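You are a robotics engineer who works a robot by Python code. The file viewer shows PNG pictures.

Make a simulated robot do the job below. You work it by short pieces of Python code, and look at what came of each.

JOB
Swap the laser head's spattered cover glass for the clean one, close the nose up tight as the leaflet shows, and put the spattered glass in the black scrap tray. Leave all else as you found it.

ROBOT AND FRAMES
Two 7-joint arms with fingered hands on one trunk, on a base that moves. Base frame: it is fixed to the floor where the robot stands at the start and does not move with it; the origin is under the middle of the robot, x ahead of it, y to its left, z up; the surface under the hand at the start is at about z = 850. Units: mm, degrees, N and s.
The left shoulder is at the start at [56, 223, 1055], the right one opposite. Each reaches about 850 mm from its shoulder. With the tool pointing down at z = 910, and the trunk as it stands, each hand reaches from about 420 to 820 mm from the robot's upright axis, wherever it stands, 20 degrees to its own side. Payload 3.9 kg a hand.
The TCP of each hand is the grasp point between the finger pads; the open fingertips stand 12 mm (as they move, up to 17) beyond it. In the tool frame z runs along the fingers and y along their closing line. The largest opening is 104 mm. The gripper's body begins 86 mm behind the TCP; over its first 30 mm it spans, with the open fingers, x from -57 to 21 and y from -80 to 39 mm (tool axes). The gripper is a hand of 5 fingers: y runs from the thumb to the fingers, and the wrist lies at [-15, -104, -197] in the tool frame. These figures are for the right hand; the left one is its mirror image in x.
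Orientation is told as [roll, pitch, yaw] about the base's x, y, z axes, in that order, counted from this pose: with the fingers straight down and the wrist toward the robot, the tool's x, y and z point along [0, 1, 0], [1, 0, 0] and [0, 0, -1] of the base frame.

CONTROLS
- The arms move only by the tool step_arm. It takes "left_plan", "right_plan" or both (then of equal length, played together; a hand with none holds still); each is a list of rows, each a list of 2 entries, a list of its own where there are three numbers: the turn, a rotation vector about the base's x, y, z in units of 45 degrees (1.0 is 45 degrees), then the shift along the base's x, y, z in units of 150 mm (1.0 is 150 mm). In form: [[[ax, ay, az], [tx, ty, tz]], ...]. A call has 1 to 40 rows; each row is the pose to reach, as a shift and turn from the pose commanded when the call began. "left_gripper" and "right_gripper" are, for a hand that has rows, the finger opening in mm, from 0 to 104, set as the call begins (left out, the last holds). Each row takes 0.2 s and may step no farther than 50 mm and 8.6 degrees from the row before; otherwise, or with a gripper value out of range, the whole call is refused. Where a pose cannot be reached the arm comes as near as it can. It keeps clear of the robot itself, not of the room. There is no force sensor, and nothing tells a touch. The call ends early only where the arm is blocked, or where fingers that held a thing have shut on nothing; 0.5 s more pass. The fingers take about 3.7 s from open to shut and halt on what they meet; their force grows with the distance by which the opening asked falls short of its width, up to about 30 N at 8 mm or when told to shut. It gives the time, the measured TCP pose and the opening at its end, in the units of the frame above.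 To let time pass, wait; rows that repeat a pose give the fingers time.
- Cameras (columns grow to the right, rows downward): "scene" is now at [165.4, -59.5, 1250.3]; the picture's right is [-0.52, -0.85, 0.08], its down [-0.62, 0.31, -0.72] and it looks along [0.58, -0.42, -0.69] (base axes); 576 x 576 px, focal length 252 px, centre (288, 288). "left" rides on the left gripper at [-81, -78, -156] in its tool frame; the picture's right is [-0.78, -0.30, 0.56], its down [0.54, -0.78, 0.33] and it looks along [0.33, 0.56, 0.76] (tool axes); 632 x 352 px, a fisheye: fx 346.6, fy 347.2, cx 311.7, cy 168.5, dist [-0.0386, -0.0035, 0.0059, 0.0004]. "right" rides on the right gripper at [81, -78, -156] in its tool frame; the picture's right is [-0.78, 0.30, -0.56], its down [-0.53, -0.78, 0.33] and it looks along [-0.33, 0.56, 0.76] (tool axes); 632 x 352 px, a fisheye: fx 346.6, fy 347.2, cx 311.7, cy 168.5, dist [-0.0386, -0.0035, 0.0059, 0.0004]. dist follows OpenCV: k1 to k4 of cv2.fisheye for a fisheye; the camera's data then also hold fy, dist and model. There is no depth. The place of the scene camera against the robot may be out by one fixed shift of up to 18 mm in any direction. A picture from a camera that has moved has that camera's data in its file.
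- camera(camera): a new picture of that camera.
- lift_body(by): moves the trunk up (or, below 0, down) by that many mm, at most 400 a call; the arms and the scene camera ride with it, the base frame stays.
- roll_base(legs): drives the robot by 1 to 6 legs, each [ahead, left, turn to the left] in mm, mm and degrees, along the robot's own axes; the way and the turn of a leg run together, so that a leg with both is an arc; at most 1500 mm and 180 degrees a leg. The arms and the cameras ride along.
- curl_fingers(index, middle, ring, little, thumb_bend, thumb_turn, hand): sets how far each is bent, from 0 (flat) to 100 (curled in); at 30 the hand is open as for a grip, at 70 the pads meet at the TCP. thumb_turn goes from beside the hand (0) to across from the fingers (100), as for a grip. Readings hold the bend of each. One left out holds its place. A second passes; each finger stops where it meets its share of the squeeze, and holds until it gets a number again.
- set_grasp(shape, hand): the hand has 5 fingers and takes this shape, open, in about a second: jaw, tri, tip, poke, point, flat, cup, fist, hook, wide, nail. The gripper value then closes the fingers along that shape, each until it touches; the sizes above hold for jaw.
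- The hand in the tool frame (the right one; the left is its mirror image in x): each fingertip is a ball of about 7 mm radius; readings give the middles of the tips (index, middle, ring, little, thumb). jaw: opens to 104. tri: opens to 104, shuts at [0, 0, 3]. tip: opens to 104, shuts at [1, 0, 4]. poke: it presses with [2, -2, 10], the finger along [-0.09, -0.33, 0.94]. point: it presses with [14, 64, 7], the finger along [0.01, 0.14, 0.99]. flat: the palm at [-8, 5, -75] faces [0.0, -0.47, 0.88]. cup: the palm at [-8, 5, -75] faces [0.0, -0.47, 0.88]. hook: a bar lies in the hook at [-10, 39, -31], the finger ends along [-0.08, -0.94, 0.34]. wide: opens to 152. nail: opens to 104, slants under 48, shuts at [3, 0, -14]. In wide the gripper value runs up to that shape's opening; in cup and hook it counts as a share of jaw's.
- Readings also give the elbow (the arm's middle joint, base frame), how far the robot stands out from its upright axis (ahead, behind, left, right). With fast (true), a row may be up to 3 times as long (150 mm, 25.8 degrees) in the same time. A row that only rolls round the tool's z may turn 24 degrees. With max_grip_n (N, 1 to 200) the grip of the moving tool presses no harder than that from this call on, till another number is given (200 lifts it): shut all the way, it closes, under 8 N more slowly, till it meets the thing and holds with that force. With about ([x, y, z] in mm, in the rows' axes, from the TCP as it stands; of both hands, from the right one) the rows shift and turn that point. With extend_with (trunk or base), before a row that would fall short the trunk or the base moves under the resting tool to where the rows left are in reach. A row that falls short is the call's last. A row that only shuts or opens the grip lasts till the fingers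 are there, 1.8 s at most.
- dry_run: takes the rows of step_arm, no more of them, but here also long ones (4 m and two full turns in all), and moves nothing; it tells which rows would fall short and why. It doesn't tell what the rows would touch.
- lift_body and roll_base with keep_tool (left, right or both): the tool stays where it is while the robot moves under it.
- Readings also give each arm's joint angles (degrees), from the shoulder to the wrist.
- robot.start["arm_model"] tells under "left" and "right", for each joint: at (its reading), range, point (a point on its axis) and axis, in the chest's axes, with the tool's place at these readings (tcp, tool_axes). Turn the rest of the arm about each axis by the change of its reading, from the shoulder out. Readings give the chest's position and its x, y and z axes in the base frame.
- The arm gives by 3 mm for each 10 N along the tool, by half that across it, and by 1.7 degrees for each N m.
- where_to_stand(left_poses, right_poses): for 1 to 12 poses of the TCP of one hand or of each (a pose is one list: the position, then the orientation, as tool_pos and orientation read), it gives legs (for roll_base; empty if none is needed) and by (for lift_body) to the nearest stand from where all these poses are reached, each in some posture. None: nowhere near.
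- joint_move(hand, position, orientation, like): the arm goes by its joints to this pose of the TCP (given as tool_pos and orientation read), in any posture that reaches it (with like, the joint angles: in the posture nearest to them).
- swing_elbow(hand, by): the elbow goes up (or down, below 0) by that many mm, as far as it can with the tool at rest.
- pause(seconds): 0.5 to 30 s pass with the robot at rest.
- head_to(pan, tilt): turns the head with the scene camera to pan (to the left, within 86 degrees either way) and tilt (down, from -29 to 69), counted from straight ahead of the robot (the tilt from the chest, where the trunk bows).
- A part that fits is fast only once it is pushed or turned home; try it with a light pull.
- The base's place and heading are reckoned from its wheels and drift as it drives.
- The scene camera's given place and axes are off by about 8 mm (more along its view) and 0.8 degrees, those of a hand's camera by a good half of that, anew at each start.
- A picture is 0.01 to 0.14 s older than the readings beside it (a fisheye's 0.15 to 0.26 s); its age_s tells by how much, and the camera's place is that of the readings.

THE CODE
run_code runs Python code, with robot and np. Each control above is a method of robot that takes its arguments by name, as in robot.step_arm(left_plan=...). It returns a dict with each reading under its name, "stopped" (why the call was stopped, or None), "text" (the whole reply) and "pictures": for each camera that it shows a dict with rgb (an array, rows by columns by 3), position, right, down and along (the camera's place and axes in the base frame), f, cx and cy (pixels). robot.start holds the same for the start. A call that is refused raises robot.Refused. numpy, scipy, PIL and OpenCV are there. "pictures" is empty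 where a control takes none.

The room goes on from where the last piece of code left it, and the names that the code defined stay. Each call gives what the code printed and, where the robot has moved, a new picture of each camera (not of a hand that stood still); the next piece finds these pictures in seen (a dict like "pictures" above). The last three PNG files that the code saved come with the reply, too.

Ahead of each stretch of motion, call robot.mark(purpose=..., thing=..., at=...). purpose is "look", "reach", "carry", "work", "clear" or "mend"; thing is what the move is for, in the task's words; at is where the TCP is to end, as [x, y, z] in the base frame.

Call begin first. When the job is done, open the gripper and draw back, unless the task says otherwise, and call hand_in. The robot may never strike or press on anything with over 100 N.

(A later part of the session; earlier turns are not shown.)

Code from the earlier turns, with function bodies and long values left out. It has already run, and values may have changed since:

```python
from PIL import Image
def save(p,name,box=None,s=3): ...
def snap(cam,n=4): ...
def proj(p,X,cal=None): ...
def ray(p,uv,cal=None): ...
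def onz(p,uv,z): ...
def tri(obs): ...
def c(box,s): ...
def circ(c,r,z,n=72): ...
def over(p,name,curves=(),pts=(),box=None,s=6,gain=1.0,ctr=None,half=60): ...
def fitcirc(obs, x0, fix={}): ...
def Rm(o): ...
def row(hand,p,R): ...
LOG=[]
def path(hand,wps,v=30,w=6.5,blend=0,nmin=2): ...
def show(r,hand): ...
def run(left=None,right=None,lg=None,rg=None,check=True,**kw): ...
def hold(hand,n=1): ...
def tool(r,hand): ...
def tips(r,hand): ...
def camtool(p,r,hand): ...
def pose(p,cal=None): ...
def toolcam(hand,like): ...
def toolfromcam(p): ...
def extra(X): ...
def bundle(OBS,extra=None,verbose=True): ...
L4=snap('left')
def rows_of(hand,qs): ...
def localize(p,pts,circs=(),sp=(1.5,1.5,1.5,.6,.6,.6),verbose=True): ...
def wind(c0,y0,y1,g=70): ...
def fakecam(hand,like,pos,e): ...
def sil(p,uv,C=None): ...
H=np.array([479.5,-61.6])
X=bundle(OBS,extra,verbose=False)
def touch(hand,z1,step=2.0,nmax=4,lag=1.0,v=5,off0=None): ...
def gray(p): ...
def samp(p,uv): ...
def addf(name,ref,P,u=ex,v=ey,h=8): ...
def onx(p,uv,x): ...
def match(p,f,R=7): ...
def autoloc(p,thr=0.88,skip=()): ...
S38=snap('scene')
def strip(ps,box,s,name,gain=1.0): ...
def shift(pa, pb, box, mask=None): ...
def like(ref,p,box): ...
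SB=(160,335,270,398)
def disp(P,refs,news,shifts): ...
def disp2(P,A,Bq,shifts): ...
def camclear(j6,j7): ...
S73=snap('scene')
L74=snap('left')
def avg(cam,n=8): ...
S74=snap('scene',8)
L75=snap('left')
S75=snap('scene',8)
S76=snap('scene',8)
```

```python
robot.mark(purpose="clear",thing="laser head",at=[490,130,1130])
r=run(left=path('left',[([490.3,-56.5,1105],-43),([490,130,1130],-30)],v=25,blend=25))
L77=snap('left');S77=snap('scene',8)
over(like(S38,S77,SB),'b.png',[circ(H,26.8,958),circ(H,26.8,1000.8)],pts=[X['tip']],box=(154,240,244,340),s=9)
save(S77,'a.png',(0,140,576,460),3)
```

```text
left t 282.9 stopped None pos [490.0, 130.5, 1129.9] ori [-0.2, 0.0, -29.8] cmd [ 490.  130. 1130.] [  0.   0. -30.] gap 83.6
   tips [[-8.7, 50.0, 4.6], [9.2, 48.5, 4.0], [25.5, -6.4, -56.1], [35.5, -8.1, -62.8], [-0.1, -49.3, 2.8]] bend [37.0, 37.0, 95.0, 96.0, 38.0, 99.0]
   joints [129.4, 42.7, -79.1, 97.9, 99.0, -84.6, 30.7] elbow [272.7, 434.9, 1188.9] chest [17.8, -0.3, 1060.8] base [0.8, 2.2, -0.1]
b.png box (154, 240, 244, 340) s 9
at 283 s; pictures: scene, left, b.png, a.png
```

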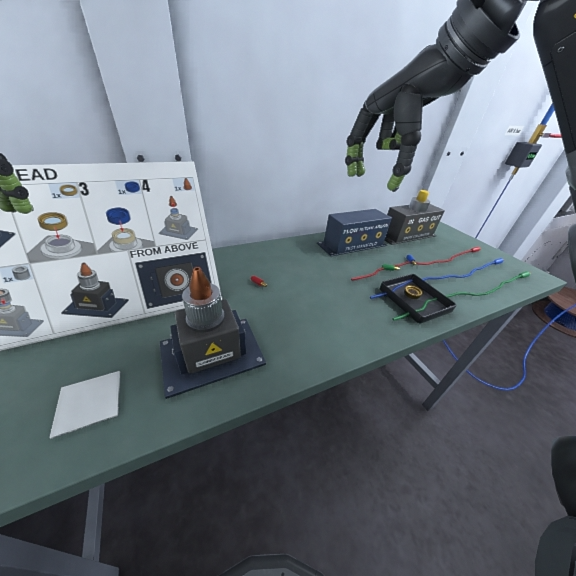

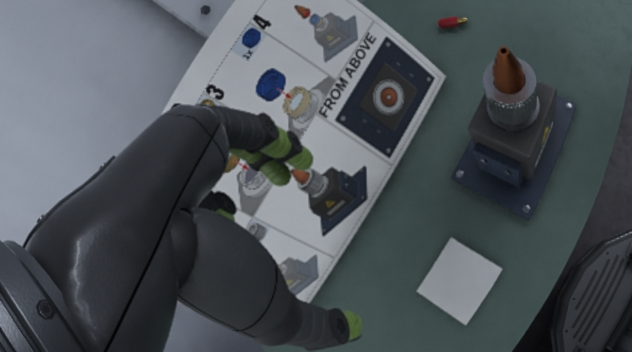

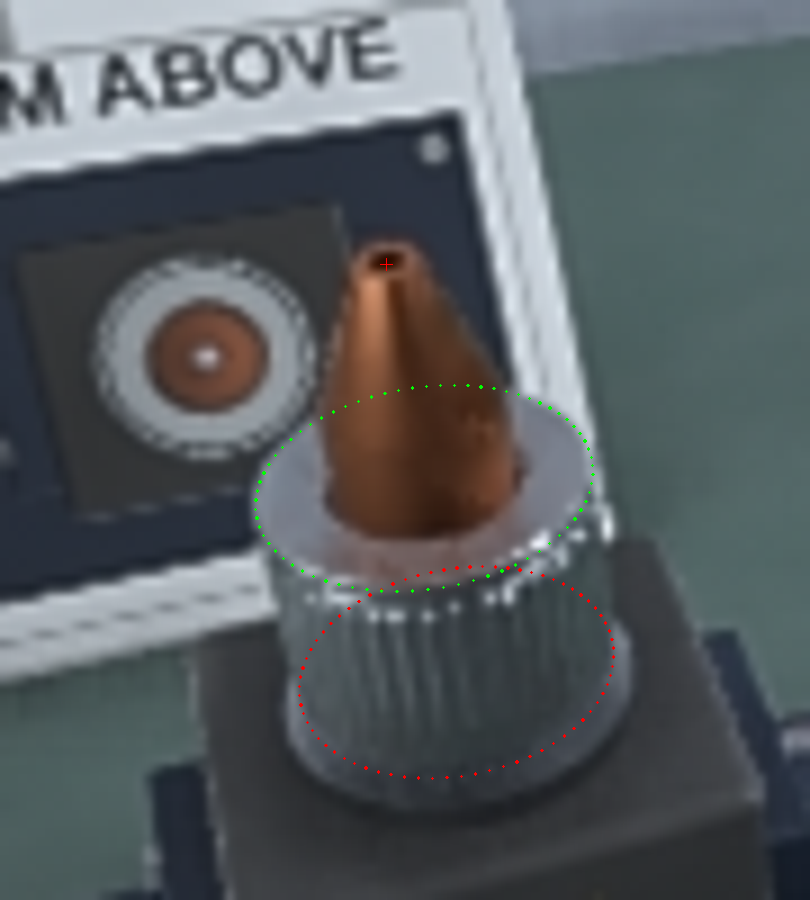

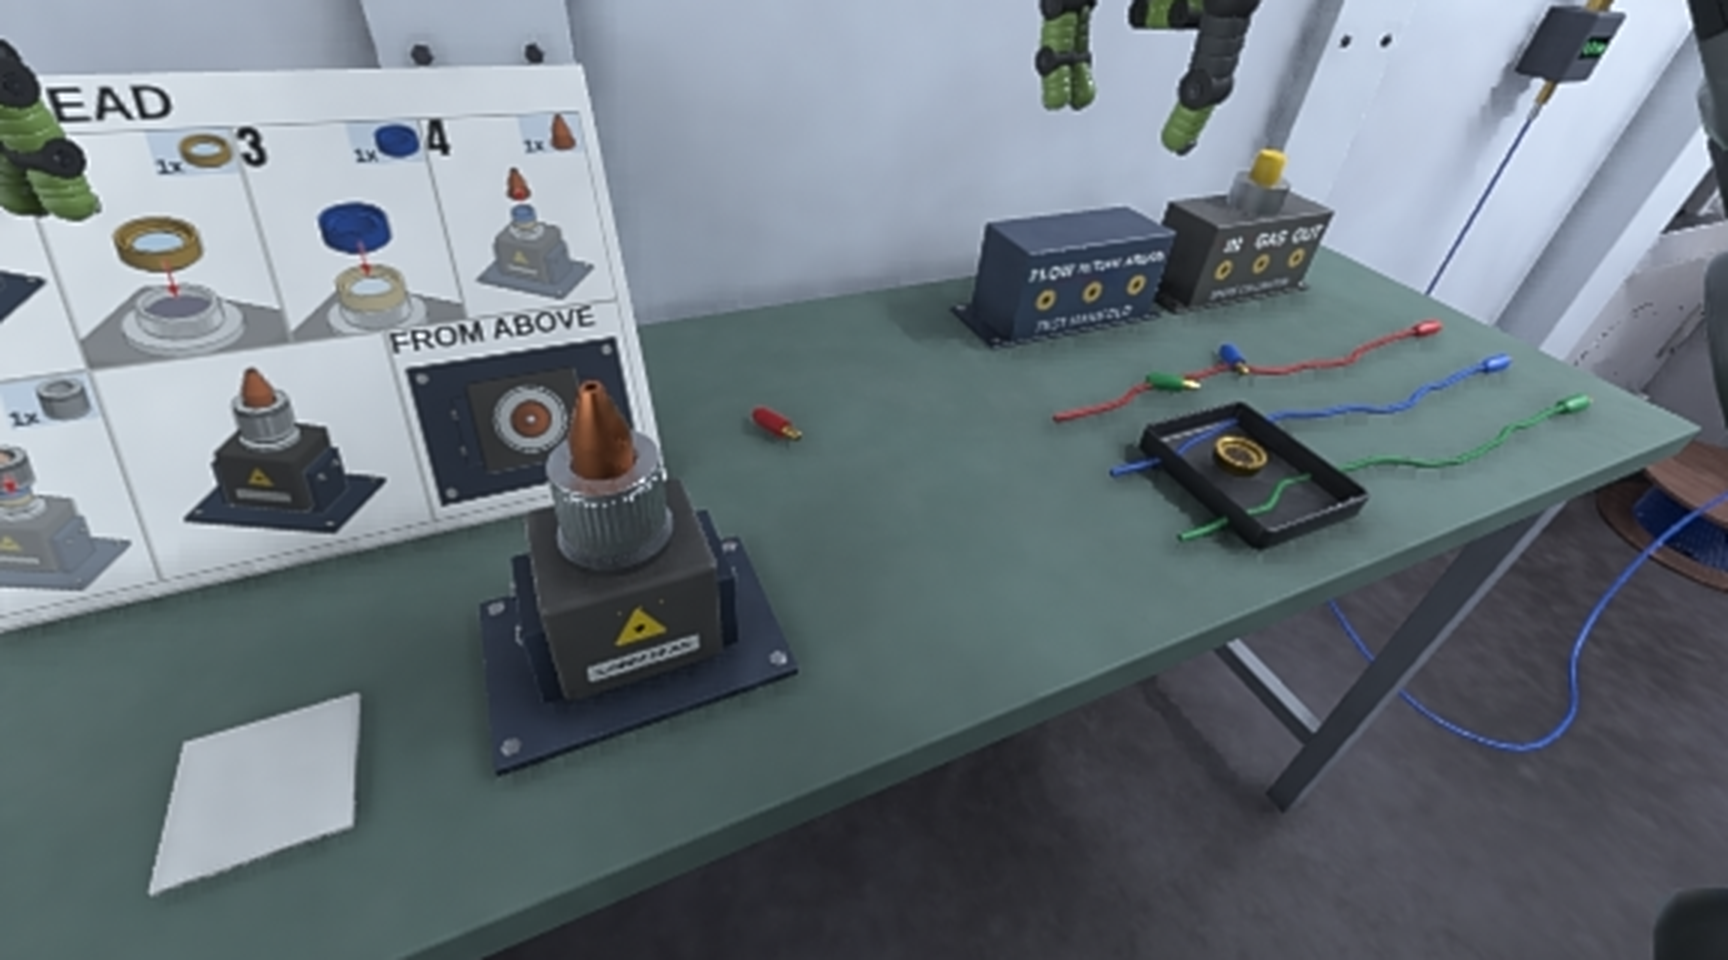

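```python
import cv2
P0=robot.start['pictures']['scene']
def Rof(p): return np.array([p['right'],p['down'],p['along']],float)
K=np.array([[252,0,288],[0,252,288],[0,0,1.]])
Hm=K@Rof(S77)@Rof(P0).T@np.linalg.inv(K)
w0=cv2.warpPerspective(np.asarray(P0['rgb'],np.uint8),Hm,(576,576),flags=cv2.INTER_CUBIC)
im=np.vstack([w0[150:450],np.clip(S77['rgb'],0,255).astype(np.uint8)[150:450]])
Image.fromarray(im).resize((1440,1500),Image.BICUBIC).save('a.png')
```

```text
at 283 s; pictures: a.png
```

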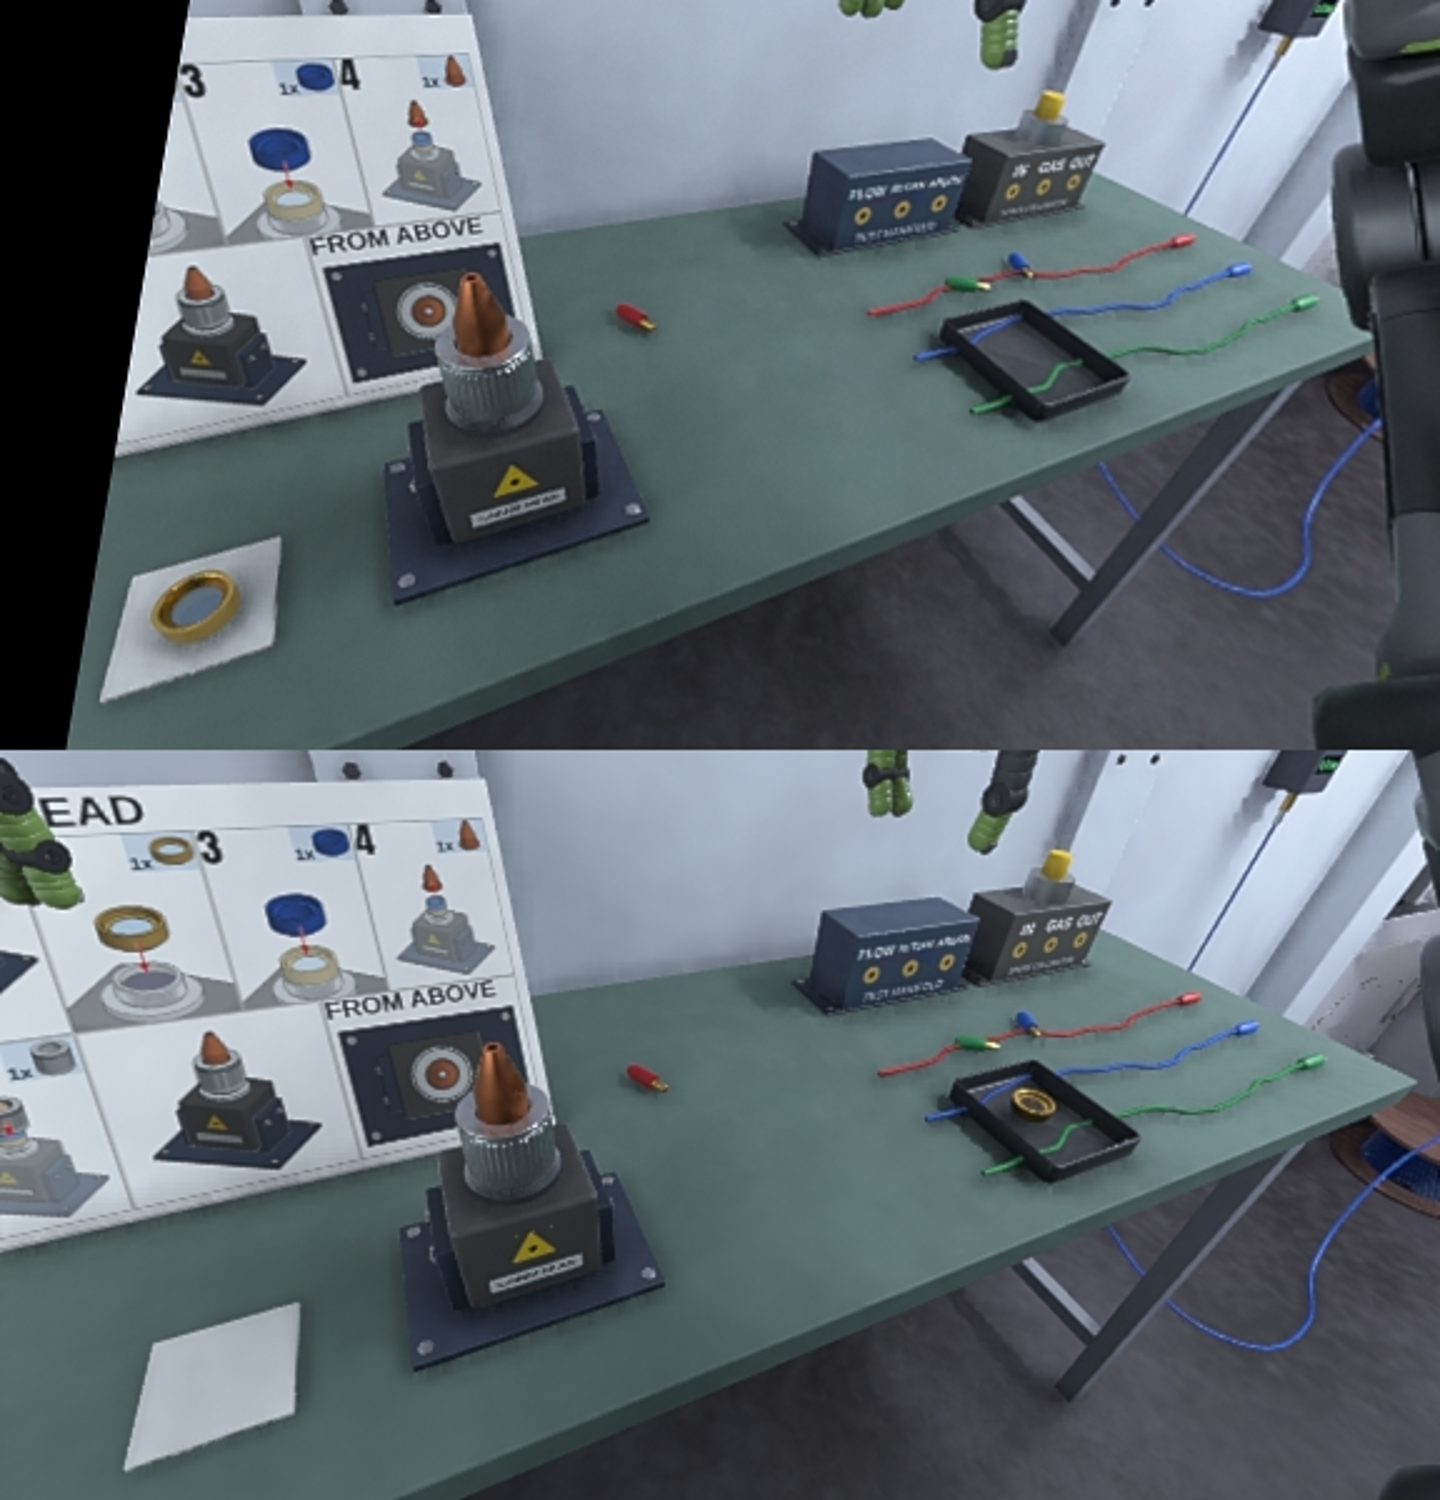

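Request:
hand_in()

```text
Handed in.
```

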